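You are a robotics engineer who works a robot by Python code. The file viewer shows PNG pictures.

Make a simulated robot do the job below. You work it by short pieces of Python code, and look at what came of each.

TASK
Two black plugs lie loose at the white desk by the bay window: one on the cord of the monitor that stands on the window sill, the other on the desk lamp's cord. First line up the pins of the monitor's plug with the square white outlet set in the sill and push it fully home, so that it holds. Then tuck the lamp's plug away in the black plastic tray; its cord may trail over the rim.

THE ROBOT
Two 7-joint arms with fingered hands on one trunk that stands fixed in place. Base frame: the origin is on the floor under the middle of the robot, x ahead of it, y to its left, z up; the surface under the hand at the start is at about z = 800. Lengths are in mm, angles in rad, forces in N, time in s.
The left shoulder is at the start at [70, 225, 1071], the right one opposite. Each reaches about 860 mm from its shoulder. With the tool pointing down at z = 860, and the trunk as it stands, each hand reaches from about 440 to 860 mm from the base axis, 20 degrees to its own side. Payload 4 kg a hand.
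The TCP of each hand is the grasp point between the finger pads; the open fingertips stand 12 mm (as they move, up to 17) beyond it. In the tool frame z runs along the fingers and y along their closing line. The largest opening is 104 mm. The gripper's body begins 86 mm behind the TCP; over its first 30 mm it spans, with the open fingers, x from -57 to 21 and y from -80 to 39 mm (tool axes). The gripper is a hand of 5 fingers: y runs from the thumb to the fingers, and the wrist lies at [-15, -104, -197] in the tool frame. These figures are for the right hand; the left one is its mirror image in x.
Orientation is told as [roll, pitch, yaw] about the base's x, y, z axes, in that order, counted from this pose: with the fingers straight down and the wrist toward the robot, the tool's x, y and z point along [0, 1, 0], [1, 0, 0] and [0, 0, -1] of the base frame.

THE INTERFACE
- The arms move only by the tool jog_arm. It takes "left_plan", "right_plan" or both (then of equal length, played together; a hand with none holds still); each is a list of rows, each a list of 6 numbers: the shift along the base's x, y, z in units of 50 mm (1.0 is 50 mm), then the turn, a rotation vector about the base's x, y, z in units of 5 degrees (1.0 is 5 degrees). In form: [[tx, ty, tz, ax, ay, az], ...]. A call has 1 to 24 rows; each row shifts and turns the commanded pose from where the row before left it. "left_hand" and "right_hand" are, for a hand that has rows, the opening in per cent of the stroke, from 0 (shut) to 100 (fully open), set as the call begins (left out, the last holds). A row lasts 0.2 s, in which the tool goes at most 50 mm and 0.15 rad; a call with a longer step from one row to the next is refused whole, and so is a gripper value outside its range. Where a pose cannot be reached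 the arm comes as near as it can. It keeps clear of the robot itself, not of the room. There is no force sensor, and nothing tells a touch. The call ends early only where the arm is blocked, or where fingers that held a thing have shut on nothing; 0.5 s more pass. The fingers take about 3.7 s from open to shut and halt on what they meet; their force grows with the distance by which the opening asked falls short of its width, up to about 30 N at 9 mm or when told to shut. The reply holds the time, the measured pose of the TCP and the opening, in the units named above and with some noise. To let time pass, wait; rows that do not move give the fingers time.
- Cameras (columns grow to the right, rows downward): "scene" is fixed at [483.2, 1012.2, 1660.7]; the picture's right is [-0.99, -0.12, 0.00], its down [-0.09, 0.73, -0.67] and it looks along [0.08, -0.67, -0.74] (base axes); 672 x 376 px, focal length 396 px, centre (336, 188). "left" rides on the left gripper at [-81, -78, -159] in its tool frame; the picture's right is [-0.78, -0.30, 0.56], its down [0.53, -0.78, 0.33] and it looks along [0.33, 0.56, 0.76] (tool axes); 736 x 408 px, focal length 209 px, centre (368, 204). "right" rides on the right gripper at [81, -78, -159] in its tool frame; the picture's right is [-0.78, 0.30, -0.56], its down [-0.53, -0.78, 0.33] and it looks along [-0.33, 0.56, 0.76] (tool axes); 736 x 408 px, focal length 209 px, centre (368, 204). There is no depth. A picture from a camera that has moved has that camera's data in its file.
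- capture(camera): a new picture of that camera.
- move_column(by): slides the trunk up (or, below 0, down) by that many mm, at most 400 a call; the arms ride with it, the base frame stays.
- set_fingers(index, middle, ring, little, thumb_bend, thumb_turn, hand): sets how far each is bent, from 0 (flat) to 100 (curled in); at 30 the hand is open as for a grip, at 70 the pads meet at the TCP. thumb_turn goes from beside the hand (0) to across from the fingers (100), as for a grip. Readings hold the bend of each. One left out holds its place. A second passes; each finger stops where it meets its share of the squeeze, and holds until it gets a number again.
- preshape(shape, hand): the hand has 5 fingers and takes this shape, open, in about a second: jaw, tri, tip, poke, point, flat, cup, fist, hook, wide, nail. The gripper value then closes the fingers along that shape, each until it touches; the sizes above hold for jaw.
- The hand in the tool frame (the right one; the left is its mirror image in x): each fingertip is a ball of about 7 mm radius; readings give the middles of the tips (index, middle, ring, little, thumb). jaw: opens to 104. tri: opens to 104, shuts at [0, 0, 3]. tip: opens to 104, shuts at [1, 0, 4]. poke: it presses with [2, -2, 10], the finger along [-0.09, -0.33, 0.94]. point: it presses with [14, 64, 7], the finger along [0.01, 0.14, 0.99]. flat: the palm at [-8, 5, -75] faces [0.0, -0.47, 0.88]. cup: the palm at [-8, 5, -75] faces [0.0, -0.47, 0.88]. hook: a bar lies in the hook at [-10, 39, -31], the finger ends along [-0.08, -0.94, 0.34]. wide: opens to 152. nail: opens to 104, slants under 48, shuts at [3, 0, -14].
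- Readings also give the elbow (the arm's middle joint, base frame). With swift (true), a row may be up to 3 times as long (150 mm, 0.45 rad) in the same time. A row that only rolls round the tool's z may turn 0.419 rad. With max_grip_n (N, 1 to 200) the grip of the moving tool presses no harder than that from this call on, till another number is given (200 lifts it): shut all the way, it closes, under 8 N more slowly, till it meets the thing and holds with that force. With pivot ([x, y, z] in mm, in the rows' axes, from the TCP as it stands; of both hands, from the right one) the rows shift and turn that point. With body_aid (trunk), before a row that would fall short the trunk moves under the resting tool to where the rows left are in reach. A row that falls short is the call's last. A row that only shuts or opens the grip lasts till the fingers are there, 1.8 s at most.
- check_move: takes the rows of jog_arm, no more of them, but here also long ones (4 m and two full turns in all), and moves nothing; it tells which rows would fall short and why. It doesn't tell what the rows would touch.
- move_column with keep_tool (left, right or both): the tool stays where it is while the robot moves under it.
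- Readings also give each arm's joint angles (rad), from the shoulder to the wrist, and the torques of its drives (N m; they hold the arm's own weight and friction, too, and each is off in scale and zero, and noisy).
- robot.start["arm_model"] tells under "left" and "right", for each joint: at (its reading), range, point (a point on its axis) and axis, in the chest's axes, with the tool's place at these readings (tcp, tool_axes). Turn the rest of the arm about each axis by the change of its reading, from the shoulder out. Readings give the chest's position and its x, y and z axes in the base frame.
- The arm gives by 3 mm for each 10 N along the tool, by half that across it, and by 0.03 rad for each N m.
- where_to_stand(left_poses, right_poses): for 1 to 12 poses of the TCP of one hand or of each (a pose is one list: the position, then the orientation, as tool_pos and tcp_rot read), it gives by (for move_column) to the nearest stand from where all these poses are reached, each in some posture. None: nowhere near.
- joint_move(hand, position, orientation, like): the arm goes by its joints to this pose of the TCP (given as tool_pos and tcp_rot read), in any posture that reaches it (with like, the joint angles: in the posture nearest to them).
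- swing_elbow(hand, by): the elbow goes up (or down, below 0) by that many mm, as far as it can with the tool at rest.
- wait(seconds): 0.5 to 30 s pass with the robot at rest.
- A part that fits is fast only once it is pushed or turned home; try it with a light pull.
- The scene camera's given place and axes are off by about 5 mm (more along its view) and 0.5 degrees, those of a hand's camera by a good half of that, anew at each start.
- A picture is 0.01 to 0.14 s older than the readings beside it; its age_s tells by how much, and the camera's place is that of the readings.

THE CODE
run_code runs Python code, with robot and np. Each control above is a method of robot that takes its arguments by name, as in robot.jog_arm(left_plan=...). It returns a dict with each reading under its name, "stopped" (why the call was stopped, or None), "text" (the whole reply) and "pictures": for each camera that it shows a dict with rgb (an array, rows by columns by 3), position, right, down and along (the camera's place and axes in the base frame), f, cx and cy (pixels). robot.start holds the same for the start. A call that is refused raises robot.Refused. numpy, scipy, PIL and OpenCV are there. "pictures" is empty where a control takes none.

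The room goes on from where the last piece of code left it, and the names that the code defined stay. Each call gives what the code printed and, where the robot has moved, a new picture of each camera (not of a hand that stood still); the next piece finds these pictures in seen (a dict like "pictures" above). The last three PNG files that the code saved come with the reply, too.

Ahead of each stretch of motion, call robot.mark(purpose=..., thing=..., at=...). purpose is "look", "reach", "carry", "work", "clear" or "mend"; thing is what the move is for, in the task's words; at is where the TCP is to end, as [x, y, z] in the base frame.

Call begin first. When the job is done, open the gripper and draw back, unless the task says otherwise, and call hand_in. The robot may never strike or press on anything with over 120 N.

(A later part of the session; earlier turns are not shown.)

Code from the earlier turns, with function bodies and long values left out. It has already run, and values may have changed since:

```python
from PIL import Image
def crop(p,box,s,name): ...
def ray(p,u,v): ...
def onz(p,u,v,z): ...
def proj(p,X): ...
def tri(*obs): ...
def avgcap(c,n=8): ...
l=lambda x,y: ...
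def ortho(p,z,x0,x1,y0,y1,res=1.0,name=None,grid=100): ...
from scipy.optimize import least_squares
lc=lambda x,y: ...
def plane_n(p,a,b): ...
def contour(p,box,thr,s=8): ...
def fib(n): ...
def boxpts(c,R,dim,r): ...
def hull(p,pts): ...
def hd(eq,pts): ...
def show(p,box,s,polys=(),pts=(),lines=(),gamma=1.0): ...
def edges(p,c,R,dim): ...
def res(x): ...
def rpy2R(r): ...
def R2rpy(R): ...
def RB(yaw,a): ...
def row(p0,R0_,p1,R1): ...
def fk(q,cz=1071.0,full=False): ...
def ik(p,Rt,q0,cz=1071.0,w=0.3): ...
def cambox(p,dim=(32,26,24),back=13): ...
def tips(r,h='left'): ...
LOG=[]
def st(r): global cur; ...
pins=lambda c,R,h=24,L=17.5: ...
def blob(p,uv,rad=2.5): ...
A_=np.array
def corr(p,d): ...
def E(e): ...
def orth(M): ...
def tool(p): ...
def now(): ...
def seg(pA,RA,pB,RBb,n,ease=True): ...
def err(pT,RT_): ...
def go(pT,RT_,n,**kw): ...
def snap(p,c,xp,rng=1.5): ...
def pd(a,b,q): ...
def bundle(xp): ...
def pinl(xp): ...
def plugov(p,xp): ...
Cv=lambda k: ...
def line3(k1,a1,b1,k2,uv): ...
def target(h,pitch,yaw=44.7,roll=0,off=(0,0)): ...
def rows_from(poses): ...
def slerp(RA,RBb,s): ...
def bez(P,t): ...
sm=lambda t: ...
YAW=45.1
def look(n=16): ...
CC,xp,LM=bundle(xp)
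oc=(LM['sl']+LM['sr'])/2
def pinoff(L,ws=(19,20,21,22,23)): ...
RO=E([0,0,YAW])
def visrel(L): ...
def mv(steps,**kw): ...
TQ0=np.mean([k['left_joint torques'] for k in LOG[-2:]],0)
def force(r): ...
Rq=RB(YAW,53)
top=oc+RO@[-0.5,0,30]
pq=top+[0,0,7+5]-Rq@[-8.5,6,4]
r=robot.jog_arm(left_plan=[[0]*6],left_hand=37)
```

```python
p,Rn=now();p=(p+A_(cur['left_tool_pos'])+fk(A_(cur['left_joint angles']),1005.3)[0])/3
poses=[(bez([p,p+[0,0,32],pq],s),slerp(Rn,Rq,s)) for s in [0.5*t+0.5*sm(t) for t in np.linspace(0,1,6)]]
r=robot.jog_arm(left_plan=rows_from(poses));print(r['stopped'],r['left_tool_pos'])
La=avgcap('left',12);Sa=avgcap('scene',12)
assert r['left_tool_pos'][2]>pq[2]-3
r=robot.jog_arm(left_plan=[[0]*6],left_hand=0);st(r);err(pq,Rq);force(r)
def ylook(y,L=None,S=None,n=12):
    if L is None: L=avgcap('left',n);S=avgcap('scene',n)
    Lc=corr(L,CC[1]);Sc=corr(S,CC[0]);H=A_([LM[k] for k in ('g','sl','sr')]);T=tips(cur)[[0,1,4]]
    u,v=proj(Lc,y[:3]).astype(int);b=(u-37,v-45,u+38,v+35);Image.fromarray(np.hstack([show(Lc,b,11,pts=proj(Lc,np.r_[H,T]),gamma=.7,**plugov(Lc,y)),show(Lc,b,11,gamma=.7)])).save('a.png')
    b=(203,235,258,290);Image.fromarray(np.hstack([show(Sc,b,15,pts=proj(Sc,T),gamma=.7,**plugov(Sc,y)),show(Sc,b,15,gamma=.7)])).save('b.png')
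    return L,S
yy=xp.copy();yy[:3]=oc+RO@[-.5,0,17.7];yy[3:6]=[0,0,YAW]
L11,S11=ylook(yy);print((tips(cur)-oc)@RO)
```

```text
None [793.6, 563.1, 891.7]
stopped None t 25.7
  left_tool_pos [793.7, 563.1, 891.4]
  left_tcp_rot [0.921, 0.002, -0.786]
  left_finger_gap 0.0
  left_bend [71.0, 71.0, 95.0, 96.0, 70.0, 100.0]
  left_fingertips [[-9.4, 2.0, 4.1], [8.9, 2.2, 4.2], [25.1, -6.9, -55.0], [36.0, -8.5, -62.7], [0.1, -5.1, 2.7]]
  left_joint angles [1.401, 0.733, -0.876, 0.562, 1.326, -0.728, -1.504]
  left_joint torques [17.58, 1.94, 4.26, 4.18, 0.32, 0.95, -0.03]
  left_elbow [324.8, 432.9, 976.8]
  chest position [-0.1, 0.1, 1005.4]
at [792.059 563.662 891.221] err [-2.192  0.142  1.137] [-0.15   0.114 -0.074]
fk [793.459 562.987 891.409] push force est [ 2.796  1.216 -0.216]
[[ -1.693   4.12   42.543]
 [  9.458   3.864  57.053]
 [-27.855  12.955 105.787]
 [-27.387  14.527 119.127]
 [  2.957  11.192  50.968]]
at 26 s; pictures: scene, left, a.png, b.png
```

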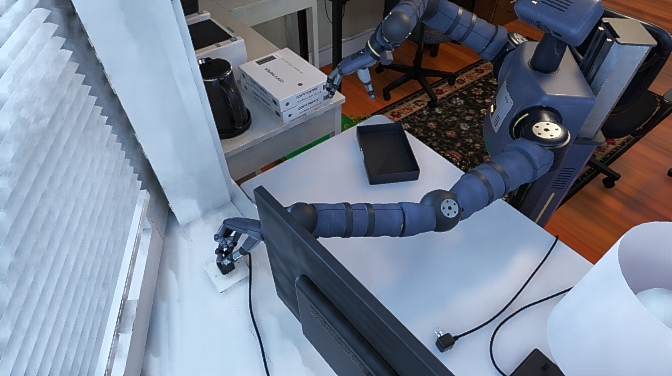

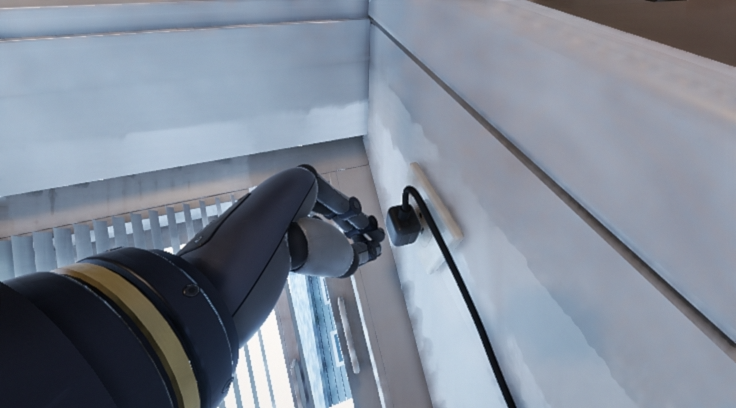

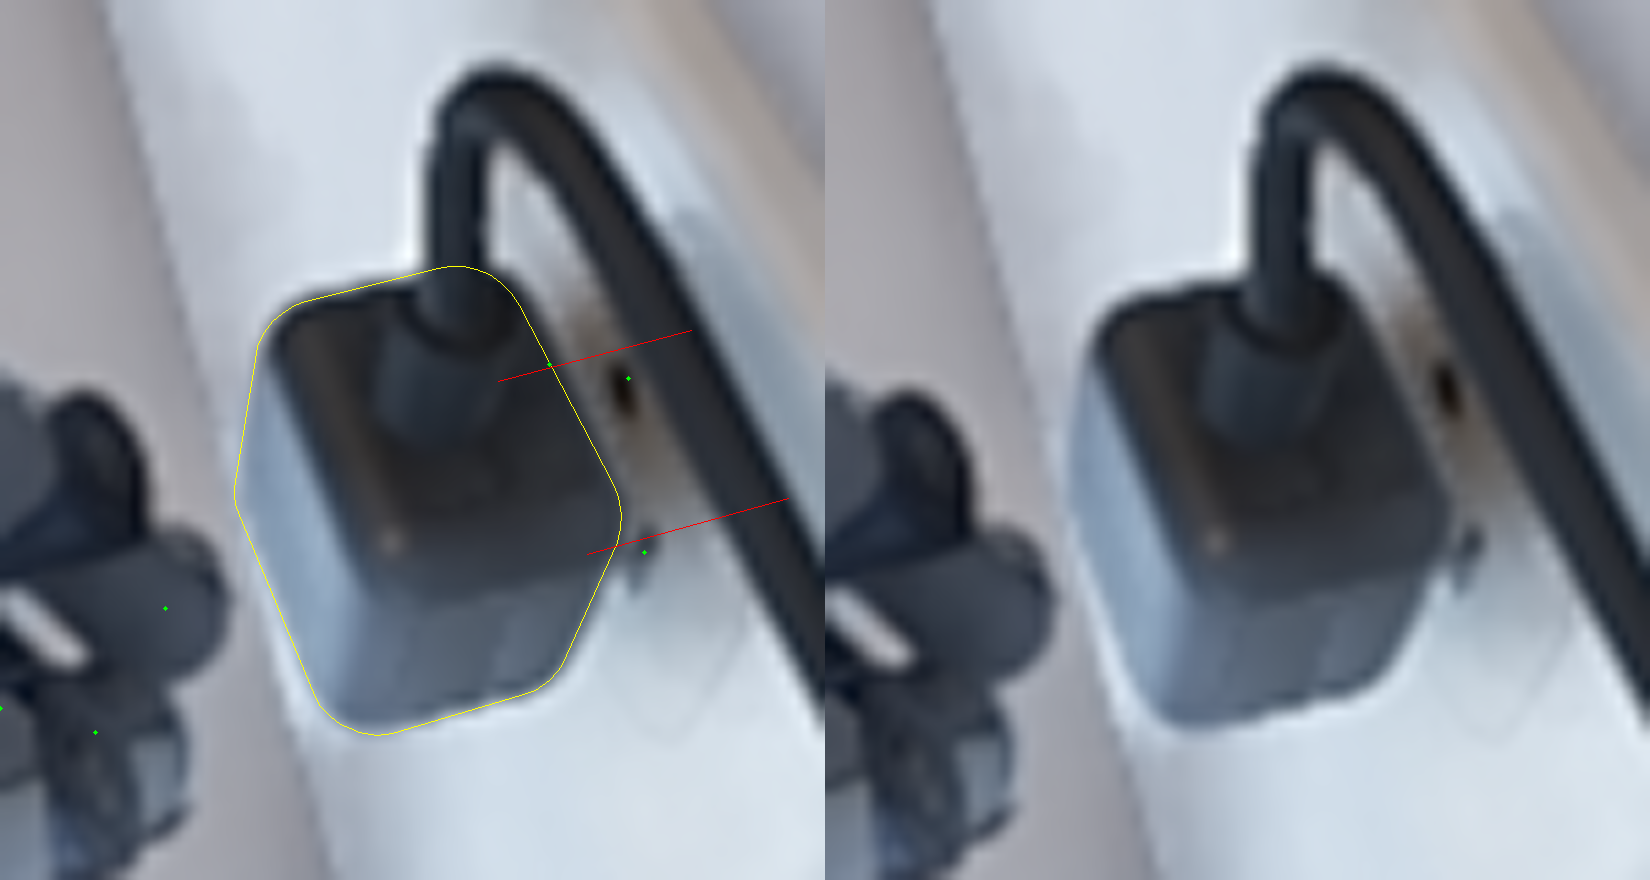

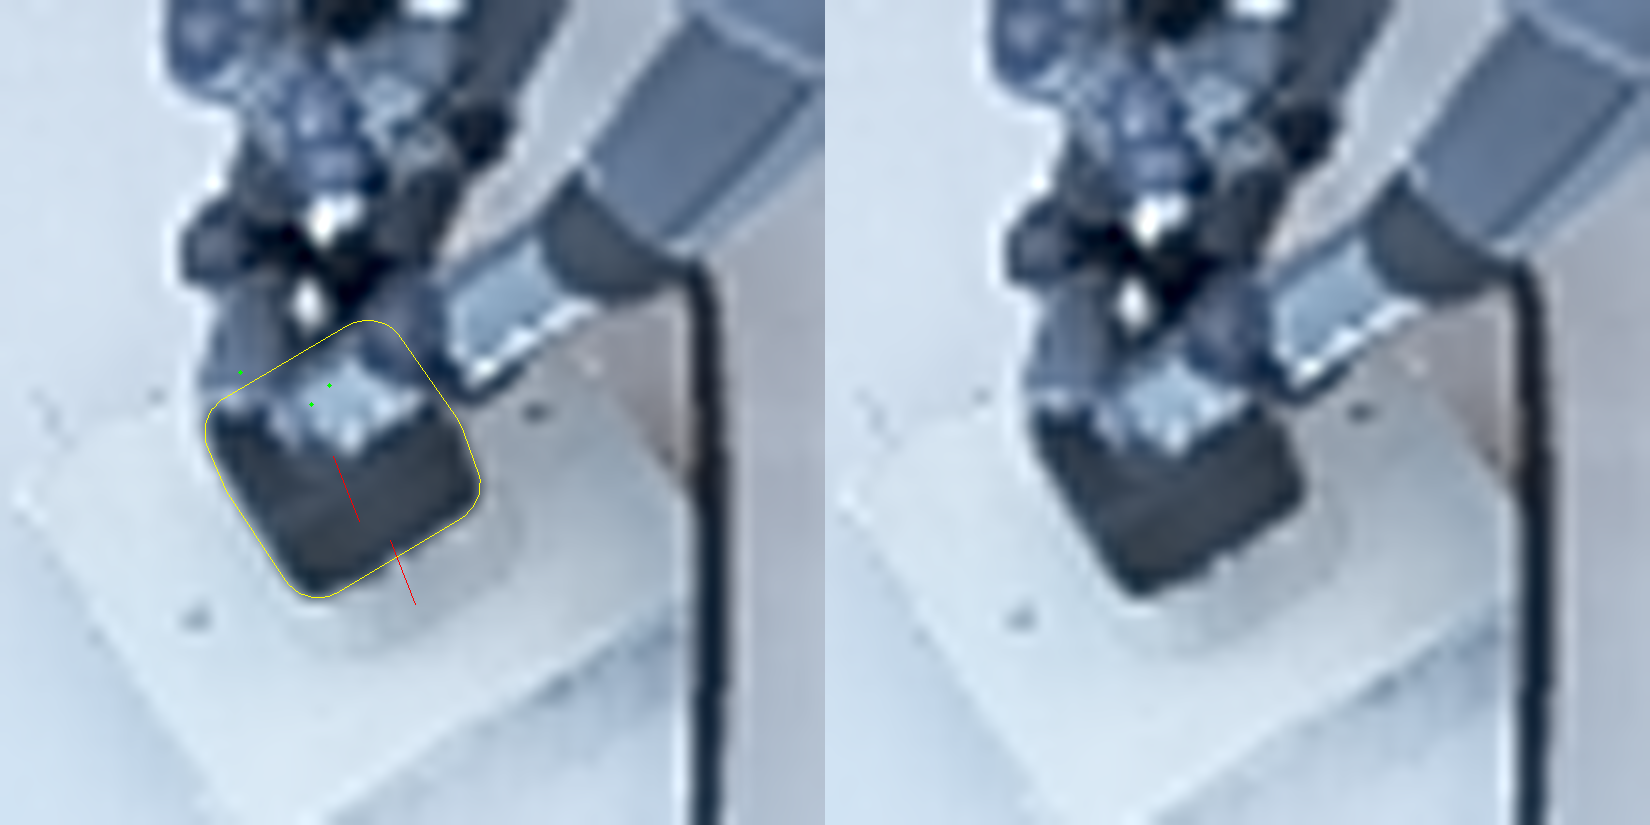

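```python
TQ0=A_(cur['left_joint torques'])
robot.mark(purpose='work',thing="the monitor's plug, pushed fully home",at=[float(k) for k in A_(cur['left_tool_pos'])+RO@[.5,-4.5,-12]])
r=mv([(0.5,-4.5,-4),(0,0,-5),(0,0,-5),(0,0,-5),(0,0,-5),(0,0,-5),(0,0,-5)]);force(r)
L12,S12=ylook(yy);print((tips(cur)-oc)@RO)
```

```text
stopped None t 27.6
  left_tool_pos [800.5, 558.2, 878.2]
  left_tcp_rot [0.946, -0.019, -0.788]
  left_finger_gap 0.0
  left_bend [72.0, 71.0, 99.0, 100.0, 68.0, 100.0]
  left_fingertips [[-6.3, -0.2, 1.8], [9.0, 1.6, 3.1], [25.1, -6.1, -60.8], [35.9, -6.1, -66.9], [1.2, -7.9, 1.8]]
  left_joint angles [1.368, 0.705, -0.845, 0.524, 1.347, -0.667, -1.56]
  left_joint torques [-0.47, 1.74, -2.0, -3.28, -0.25, -3.78, 0.79]
  left_elbow [330.1, 424.7, 964.4]
  chest position [-2.4, -2.5, 1004.9]
fk [802.028 560.166 874.779] push force est [ -3.9     3.442 -24.082]
[[ -0.161  -2.089  33.146]
 [  9.836  -3.711  44.828]
 [-32.537   5.13   95.108]
 [-31.166   5.359 107.433]
 [  4.26    5.706  39.082]]
at 28 s; pictures: scene, right, left, a.png, b.png
```

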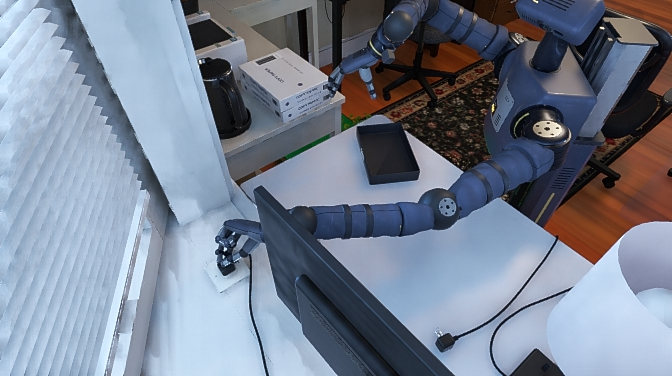

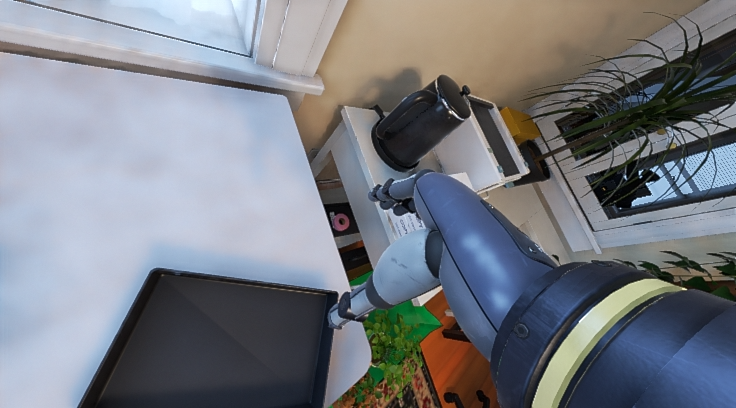

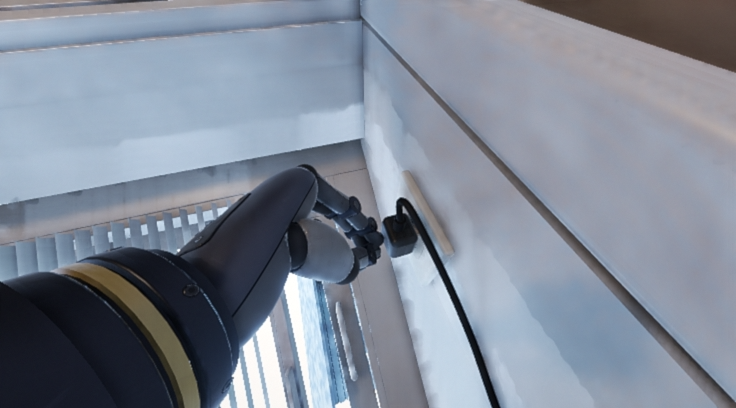

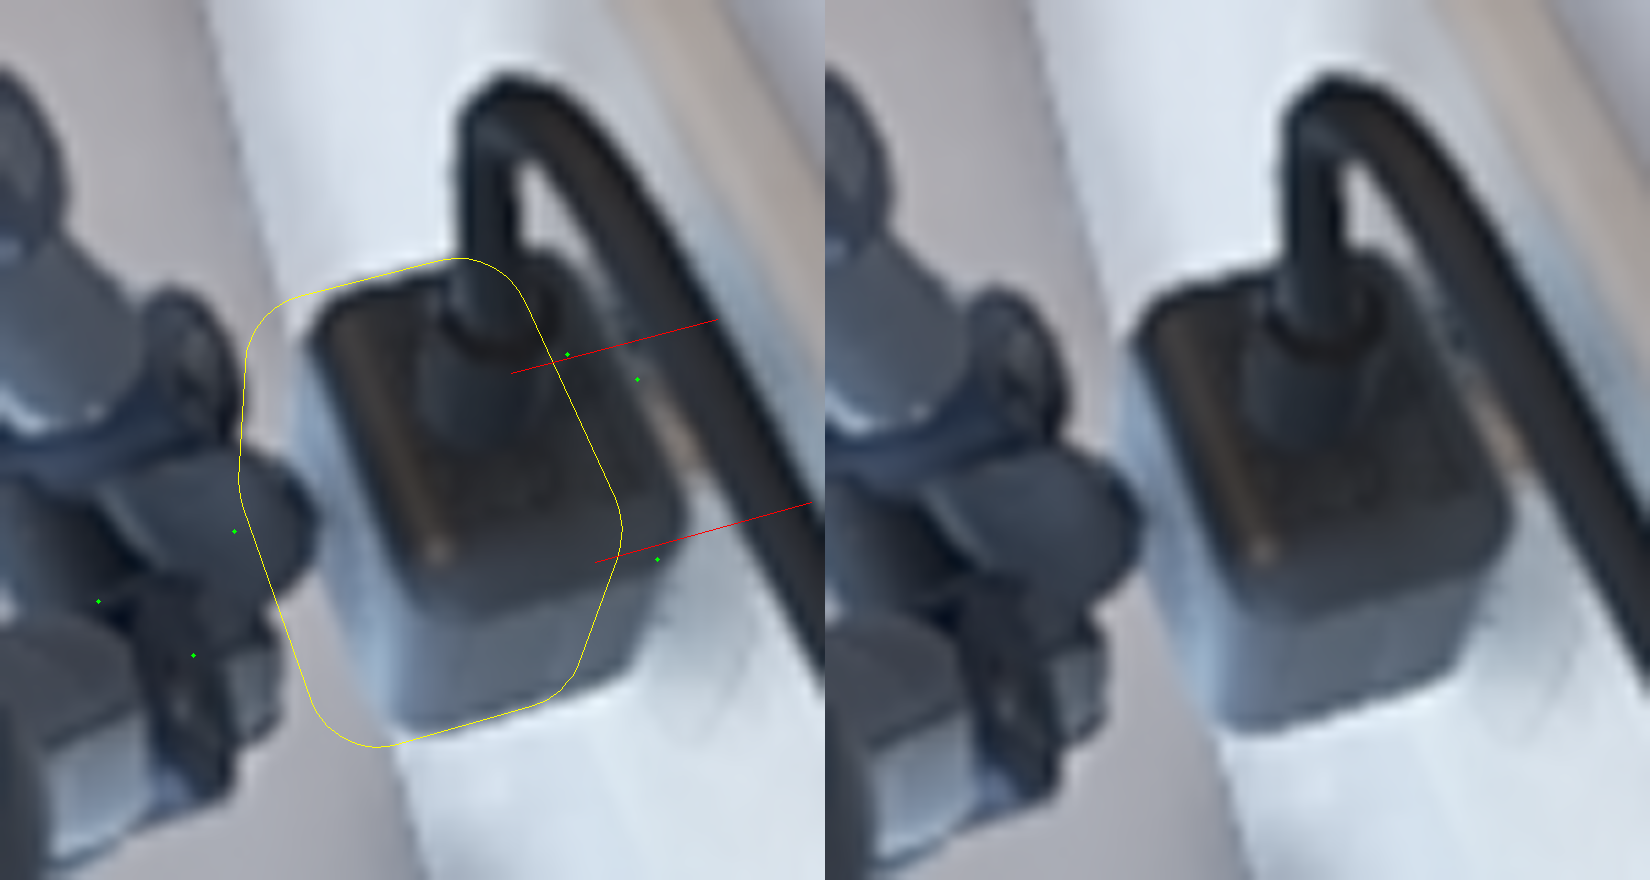

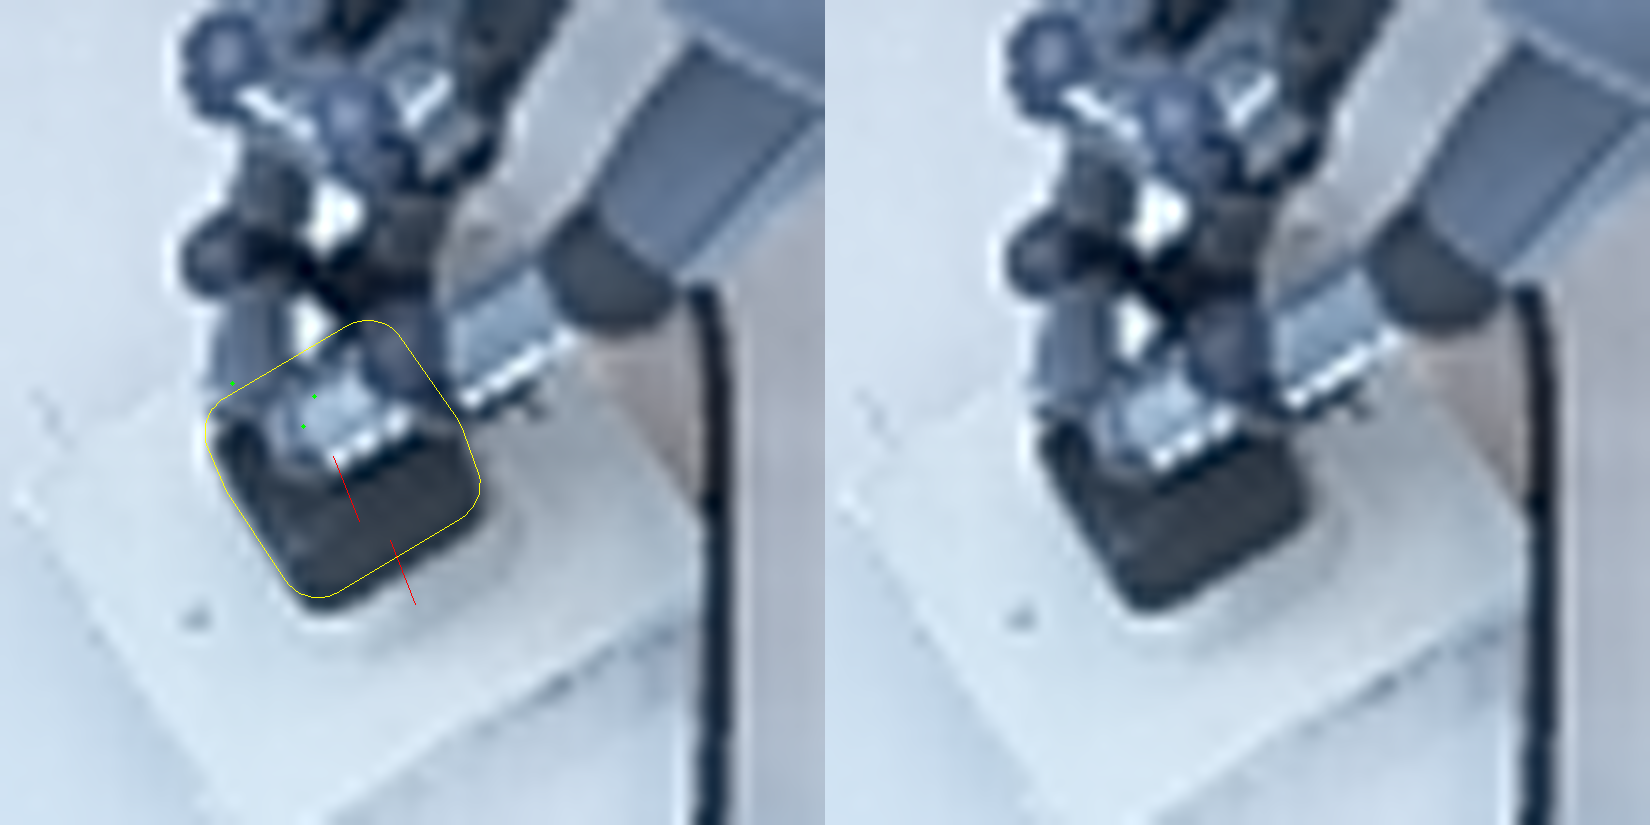

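```python
ys=yy.copy();ys[:3]=oc+RO@[-.5,0,12.2]
ylook(ys,L12,S12)
def edgepts(p,y,skip,rng=2.0,step=1.5):
    h=hull(p,boxpts(y[:3],E(y[3:6]),y[6:9],y[9]))[0];h=np.r_[h,h[:1]];d=np.r_[0,np.cumsum(np.linalg.norm(np.diff(h,axis=0),axis=1))]
    t=np.arange(0,d[-1],step);c=np.stack([np.interp(t,d,h[:,0]),np.interp(t,d,h[:,1])],1);c=c[~skip(c)]
    return snap(p,c,y,rng)
def fitpos(y,obs):
    def f(x):
        P=boxpts(y[:3]+RO@x[:3],E(y[3:6]+x[3:]),y[6:9],y[9]);return np.concatenate([hd(hull(p,P)[1],c)/.4 for p,c in obs]+[x[3:]/2])
    r=least_squares(f,np.zeros(6)+1e-3,loss='cauchy',diff_step=None);return r.x
for L,S,y in ((L11,S11,yy),(L12,S12,ys)):
    Lc=corr(L,CC[1]);Sc=corr(S,CC[0])
    x=fitpos(y,[(Lc,edgepts(Lc,y,lambda c:np.zeros(len(c),bool))),(Sc,edgepts(Sc,y,lambda c:c[:,1]<265,1.5,.7))]);print((y[:3]-oc)@RO+x[:3]-[0,0,12.2],x[3:])
```

```text
[-1.041  0.136  5.053] [ 2.999 -1.455  0.542]
[-0.912  0.482  0.394] [-0.958 -0.819  0.681]
at 28 s; pictures: a.png, b.png
```

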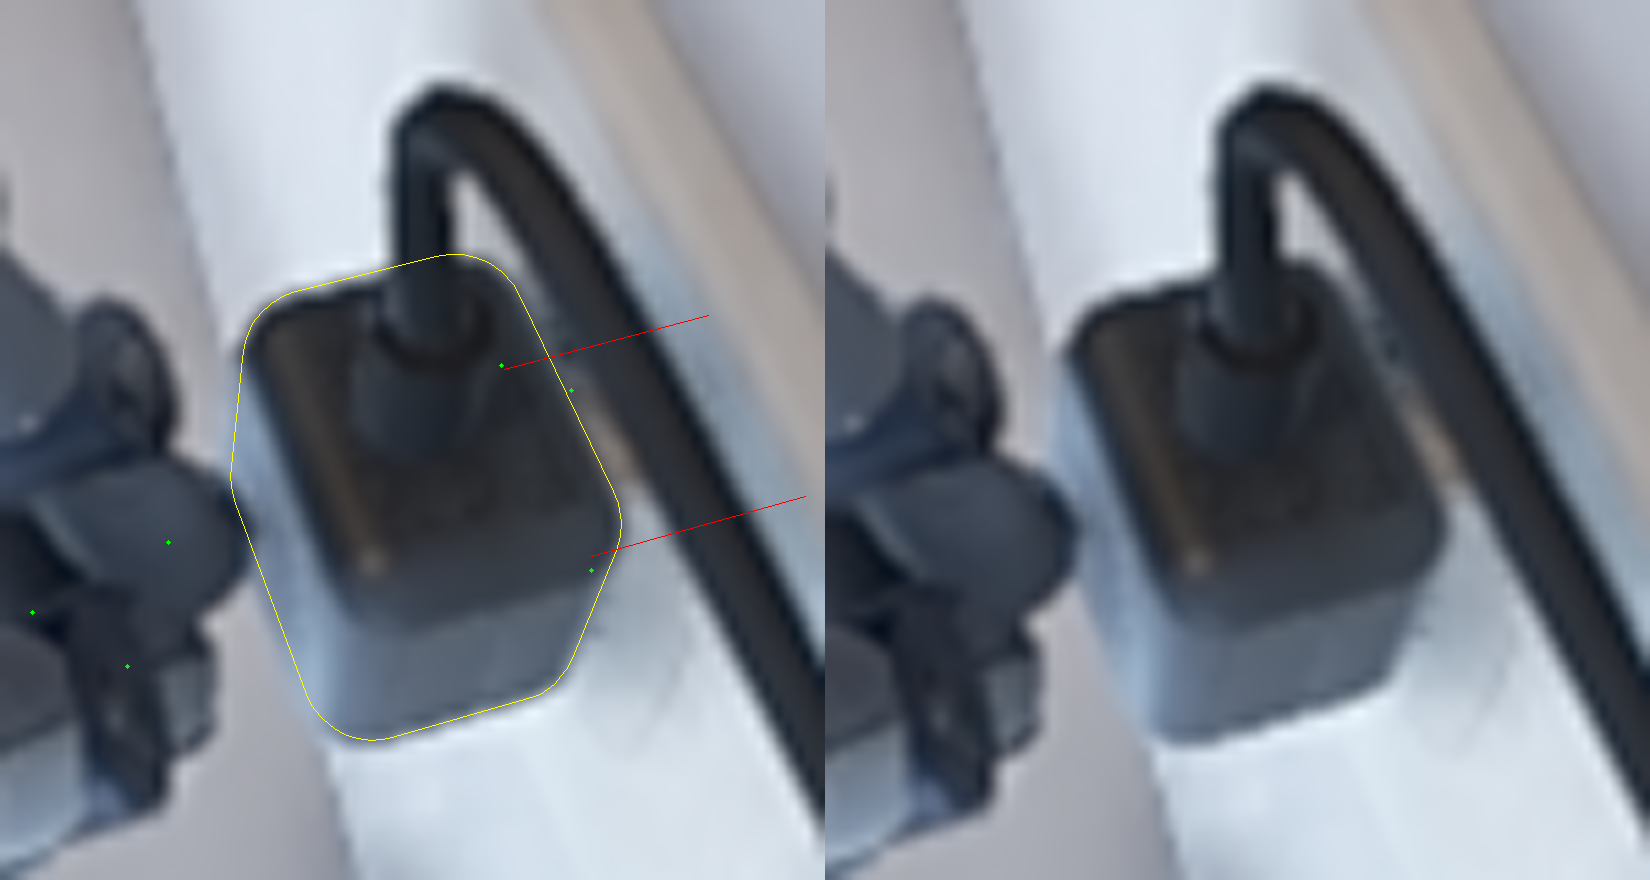

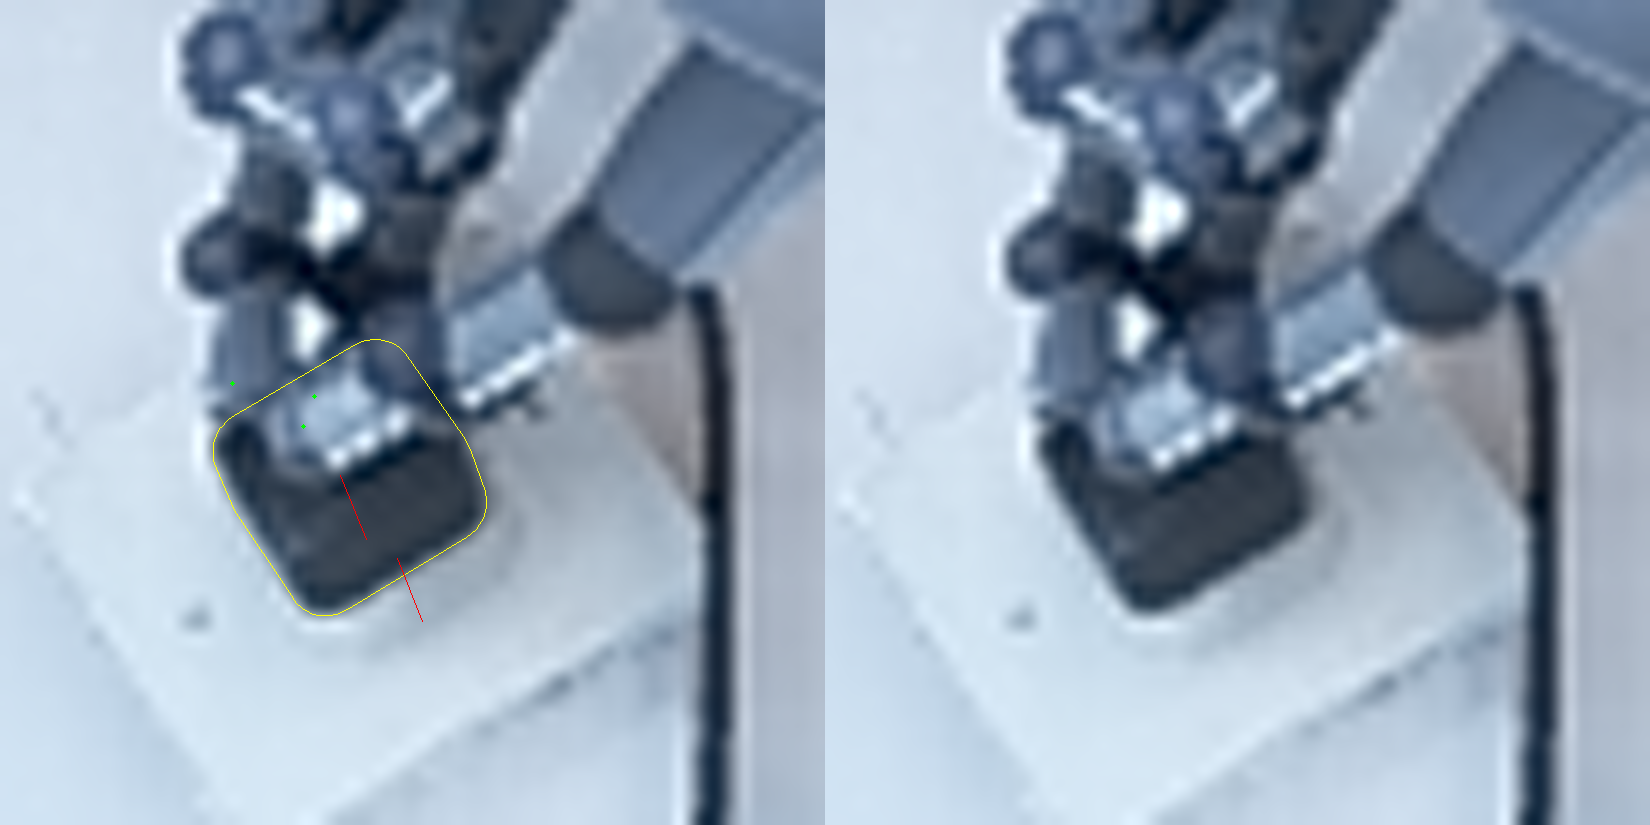

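```python
def seat(L,S,y=ys):
    Lc=corr(L,CC[1]);Sc=corr(S,CC[0])
    x=fitpos(y,[(Lc,edgepts(Lc,y,lambda c:np.zeros(len(c),bool))),(Sc,edgepts(Sc,y,lambda c:c[:,1]<265,1.5,.7))]);print('seat',(y[:3]-oc)@RO+x[:3]-[0,0,12.2],x[3:])
r=mv([(0,0.3,-4),(0,0.3,-4),(0,0.3,-3)]);force(r)
L13,S13=ylook(ys);print((tips(cur)-oc)@RO);seat(L13,S13)
d=np.abs(S13['rgb']-S12['rgb']).mean(2);print(d[268:279,219:237].round())
```

```text
stopped None t 28.7
  left_tool_pos [799.8, 555.8, 877.6]
  left_tcp_rot [0.963, -0.027, -0.789]
  left_finger_gap 0.3
  left_bend [73.0, 71.0, 99.0, 100.0, 68.0, 100.0]
  left_fingertips [[-7.3, -1.7, 1.0], [9.0, 1.6, 3.1], [25.1, -6.1, -60.8], [35.9, -6.1, -66.9], [2.3, -9.0, 2.0]]
  left_joint angles [1.349, 0.712, -0.836, 0.543, 1.349, -0.646, -1.56]
  left_joint torques [-10.13, 1.91, -4.99, -7.24, -0.37, -6.3, 1.18]
  left_elbow [324.4, 427.3, 963.0]
  chest position [-3.7, -3.4, 1005.9]
fk [802.654 560.241 872.328] push force est [ -6.844   6.168 -36.394]
[[ -3.47   -1.84   32.105]
 [  7.546  -4.869  44.371]
 [-35.667   4.402  93.852]
 [-34.505   4.729 106.197]
 [  2.873   5.621  39.215]]
seat [-0.956 -0.065  0.804] [-1.401 -0.174  0.046]
[[0. 1. 1. 2. 2. 0. 0. 0. 1. 0. 1. 0. 0. 1. 1. 1. 2. 1.]
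 [2. 0. 2. 1. 1. 1. 2. 1. 1. 0. 0. 0. 0. 0. 0. 0. 1. 1.]
 [0. 1. 1. 0. 1. 1. 0. 1. 0. 0. 0. 0. 0. 0. 0. 0. 1. 0.]
 [1. 0. 0. 0. 0. 0. 0. 1. 1. 0. 1. 0. 1. 0. 0. 2. 0. 1.]
 [0. 0. 0. 0. 0. 0. 0. 0. 0. 1. 0. 1. 0. 0. 0. 0. 1. 0.]
 [0. 0. 0. 1. 0. 0. 0. 0. 0. 2. 0. 0. 0. 0. 0. 0. 1. 0.]
 [0. 0. 0. 1. 0. 0. 0. 0. 1. 0. 1. 1. 0. 0. 1. 1. 1. 1.]
 [1. 0. 0. 1. 1. 1. 0. 0. 4. 0. 0. 1. 1. 1. 0. 1. 1. 0.]
 [1. 1. 1. 0. 1. 0. 1. 1. 1. 0. 1. 1. 0. 1. 0. 2. 0. 1.]
 [0. 1. 0. 0. 1. 2. 0. 0. 1. 0. 0. 0. 0. 0. 1. 1. 1. 1.]
 [1. 0. 0. 0. 0. 0. 0. 2. 1. 2. 1. 1. 0. 1. 1. 0. 0. 1.]]
at 29 s; pictures: scene, a.png, b.png
```

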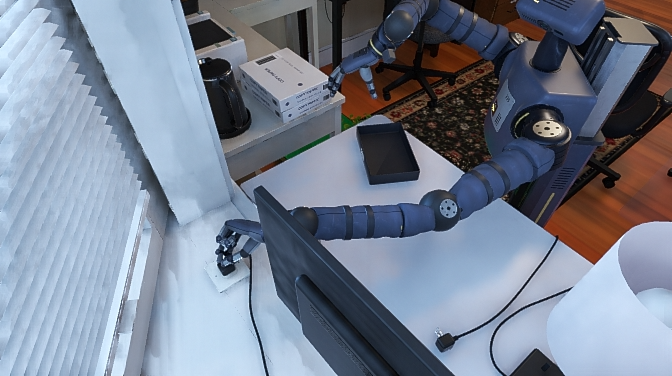

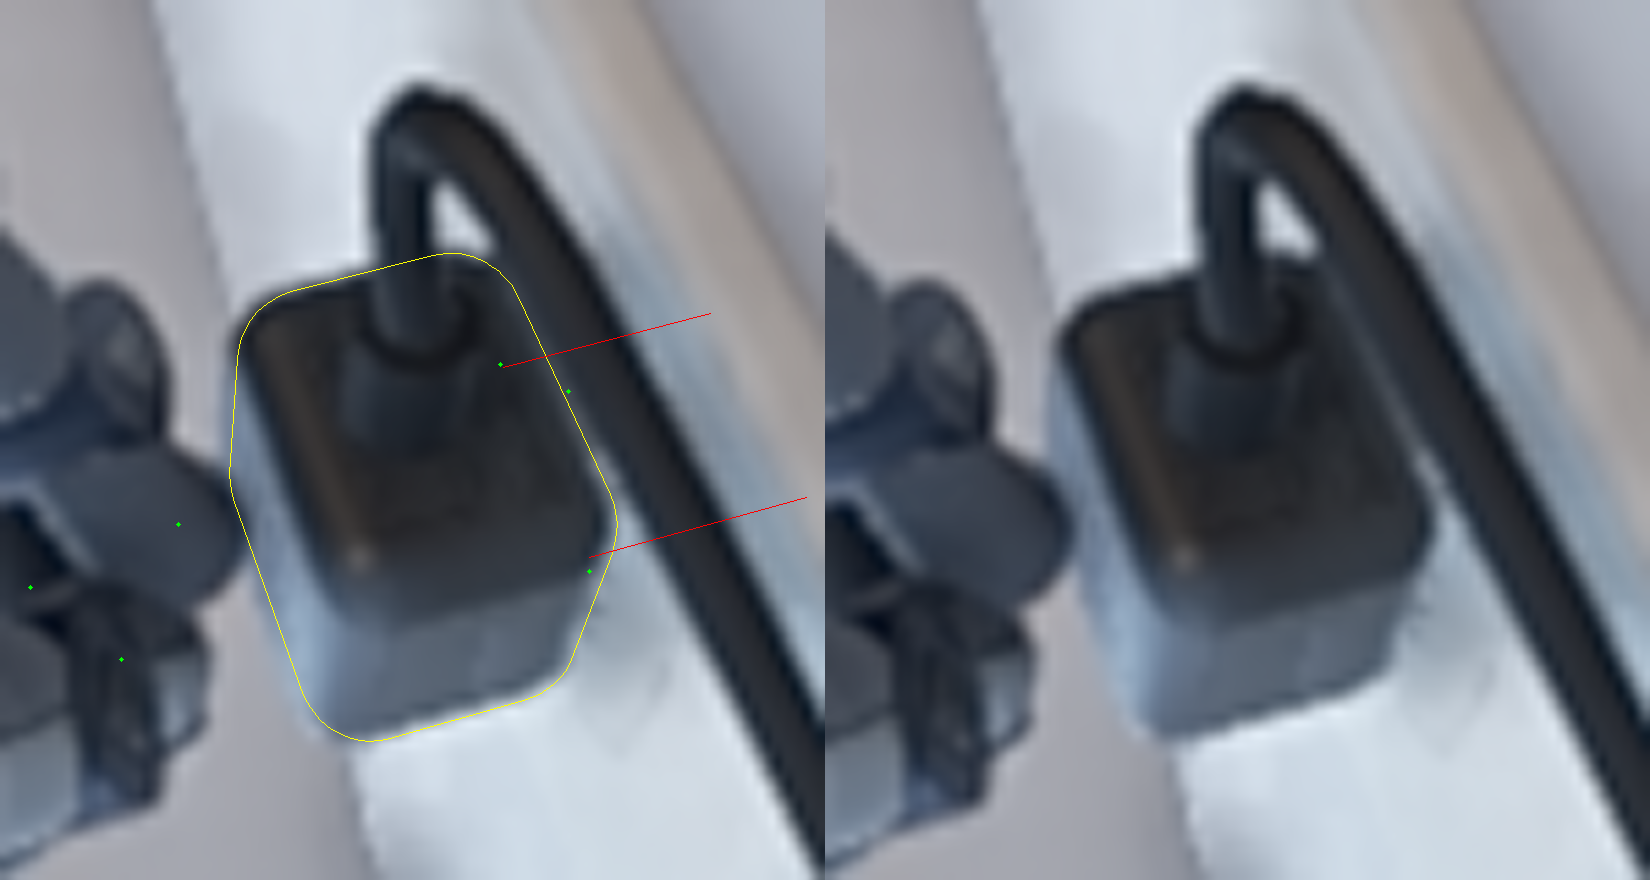

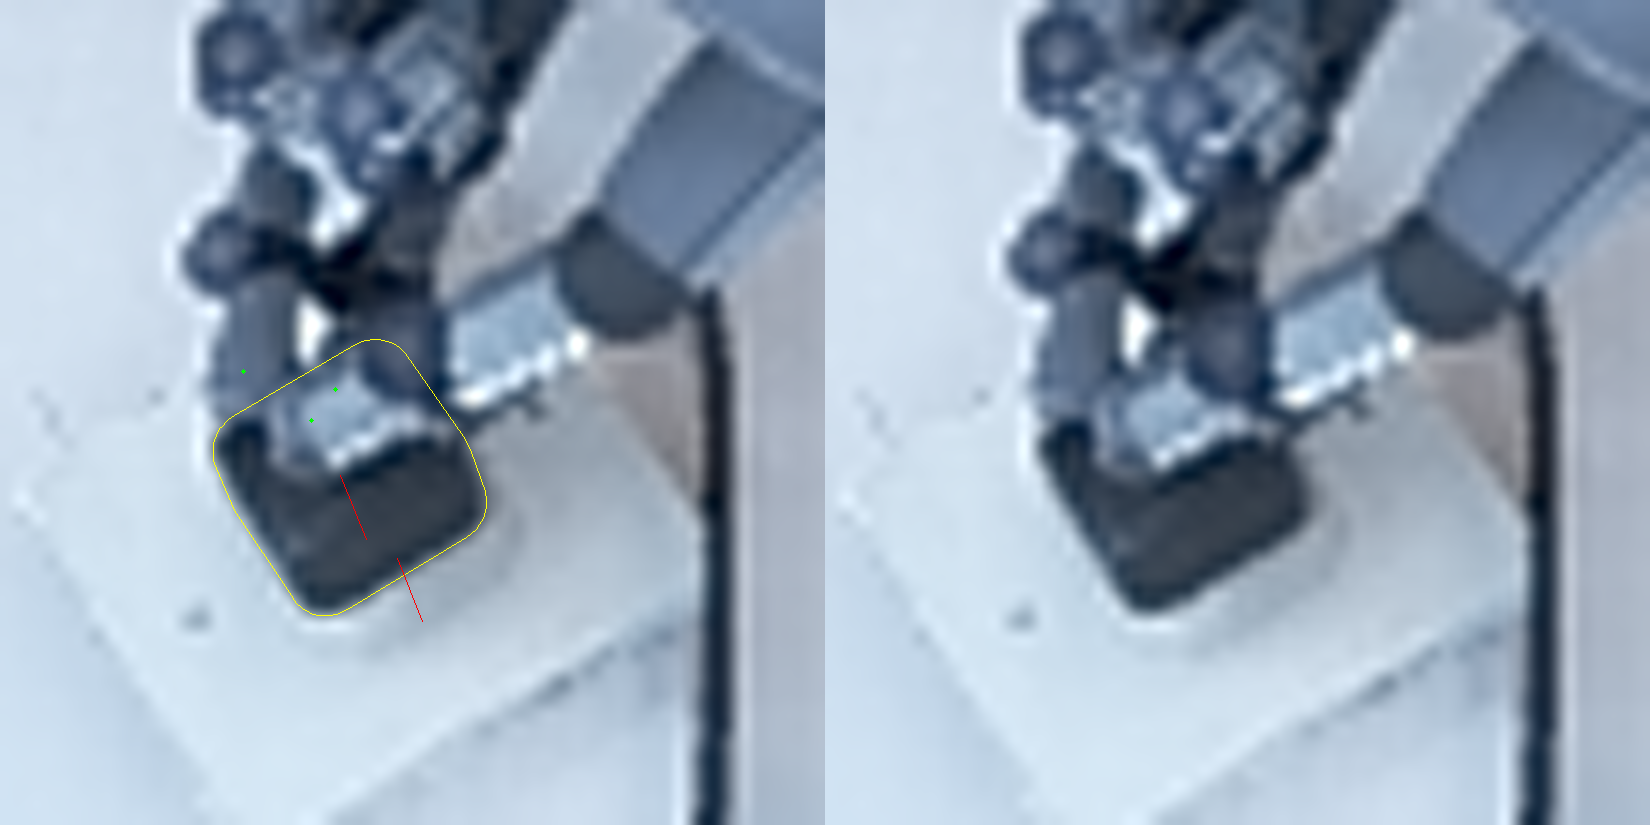

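```python
Rt_=RB(YAW,49.5);pt_=oc+RO@[-2,0,12.4+3.5]-Rt_@[0,0,3.8]
robot.mark(purpose='work',thing="light test pull on the monitor's plug",at=[float(k) for k in pt_])
r=robot.jog_arm(left_plan=[[0,0,k/50,0,0,0] for k in (14,14,9)]);print(r['left_tool_pos'])
r=robot.jog_arm(left_plan=[[0]*6],left_hand=38);st(r)
def nowb():
    p,Rn=now();return (p+A_(cur['left_tool_pos'])+fk(A_(cur['left_joint angles']),cur['chest position'][2]-0.7)[0])/3,Rn
L14=avgcap('left',8);S14=avgcap('scene',8);seat(L14,S14)
assert cur['left_finger_gap']>35
p,Rn=nowb();r=robot.jog_arm(left_plan=seg(p,Rn,pt_,Rt_,4));st(r);force(r)
L15,S15=ylook(ys,n=8);print((tips(cur)-oc)@RO)
```

```text
[798.1, 562.2, 882.9]
stopped None t 31.1
  left_tool_pos [798.5, 562.3, 882.7]
  left_tcp_rot [0.921, 0.0, -0.785]
  left_finger_gap 41.0
  left_bend [55.0, 55.0, 95.0, 97.0, 53.0, 100.0]
  left_fingertips [[-9.1, 26.6, 4.0], [8.3, 27.0, 3.6], [24.6, -6.8, -54.4], [37.2, -8.1, -61.4], [0.0, -28.6, 2.5]]
  left_joint angles [1.396, 0.705, -0.846, 0.517, 1.318, -0.717, -1.539]
  left_joint torques [17.9, 2.64, 3.77, 4.38, 0.32, 0.92, -0.06]
  left_elbow [330.5, 427.6, 974.8]
  chest position [0.2, 0.3, 1006.5]
seat [-1.048  0.893  1.094] [-0.233 -1.66  -0.301]
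stopped None t 32.4
  left_tool_pos [789.8, 554.1, 858.0]
  left_tcp_rot [0.867, -0.003, -0.784]
  left_finger_gap 40.1
  left_bend [55.0, 55.0, 95.0, 96.0, 54.0, 100.0]
  left_fingertips [[-9.1, 26.6, 4.0], [8.3, 27.0, 3.6], [24.6, -6.8, -54.4], [35.1, -7.3, -62.1], [0.7, -27.6, 3.3]]
  left_joint angles [1.349, 0.717, -0.84, 0.555, 1.321, -0.733, -1.492]
  left_joint torques [18.1, 2.13, 3.85, 4.04, 0.36, 0.86, -0.07]
  left_elbow [324.2, 433.4, 958.5]
  chest position [0.2, 0.2, 1006.5]
fk [791.252 554.081 858.171] push force est [-0.569  0.509  0.532]
[[-11.242 -24.124   9.665]
 [ -0.287 -24.487  23.191]
 [-33.946   9.474  73.049]
 [-33.021  10.013  86.036]
 [ -5.415  30.098  17.427]]
at 32 s; pictures: scene, right, left, a.png, b.png
```

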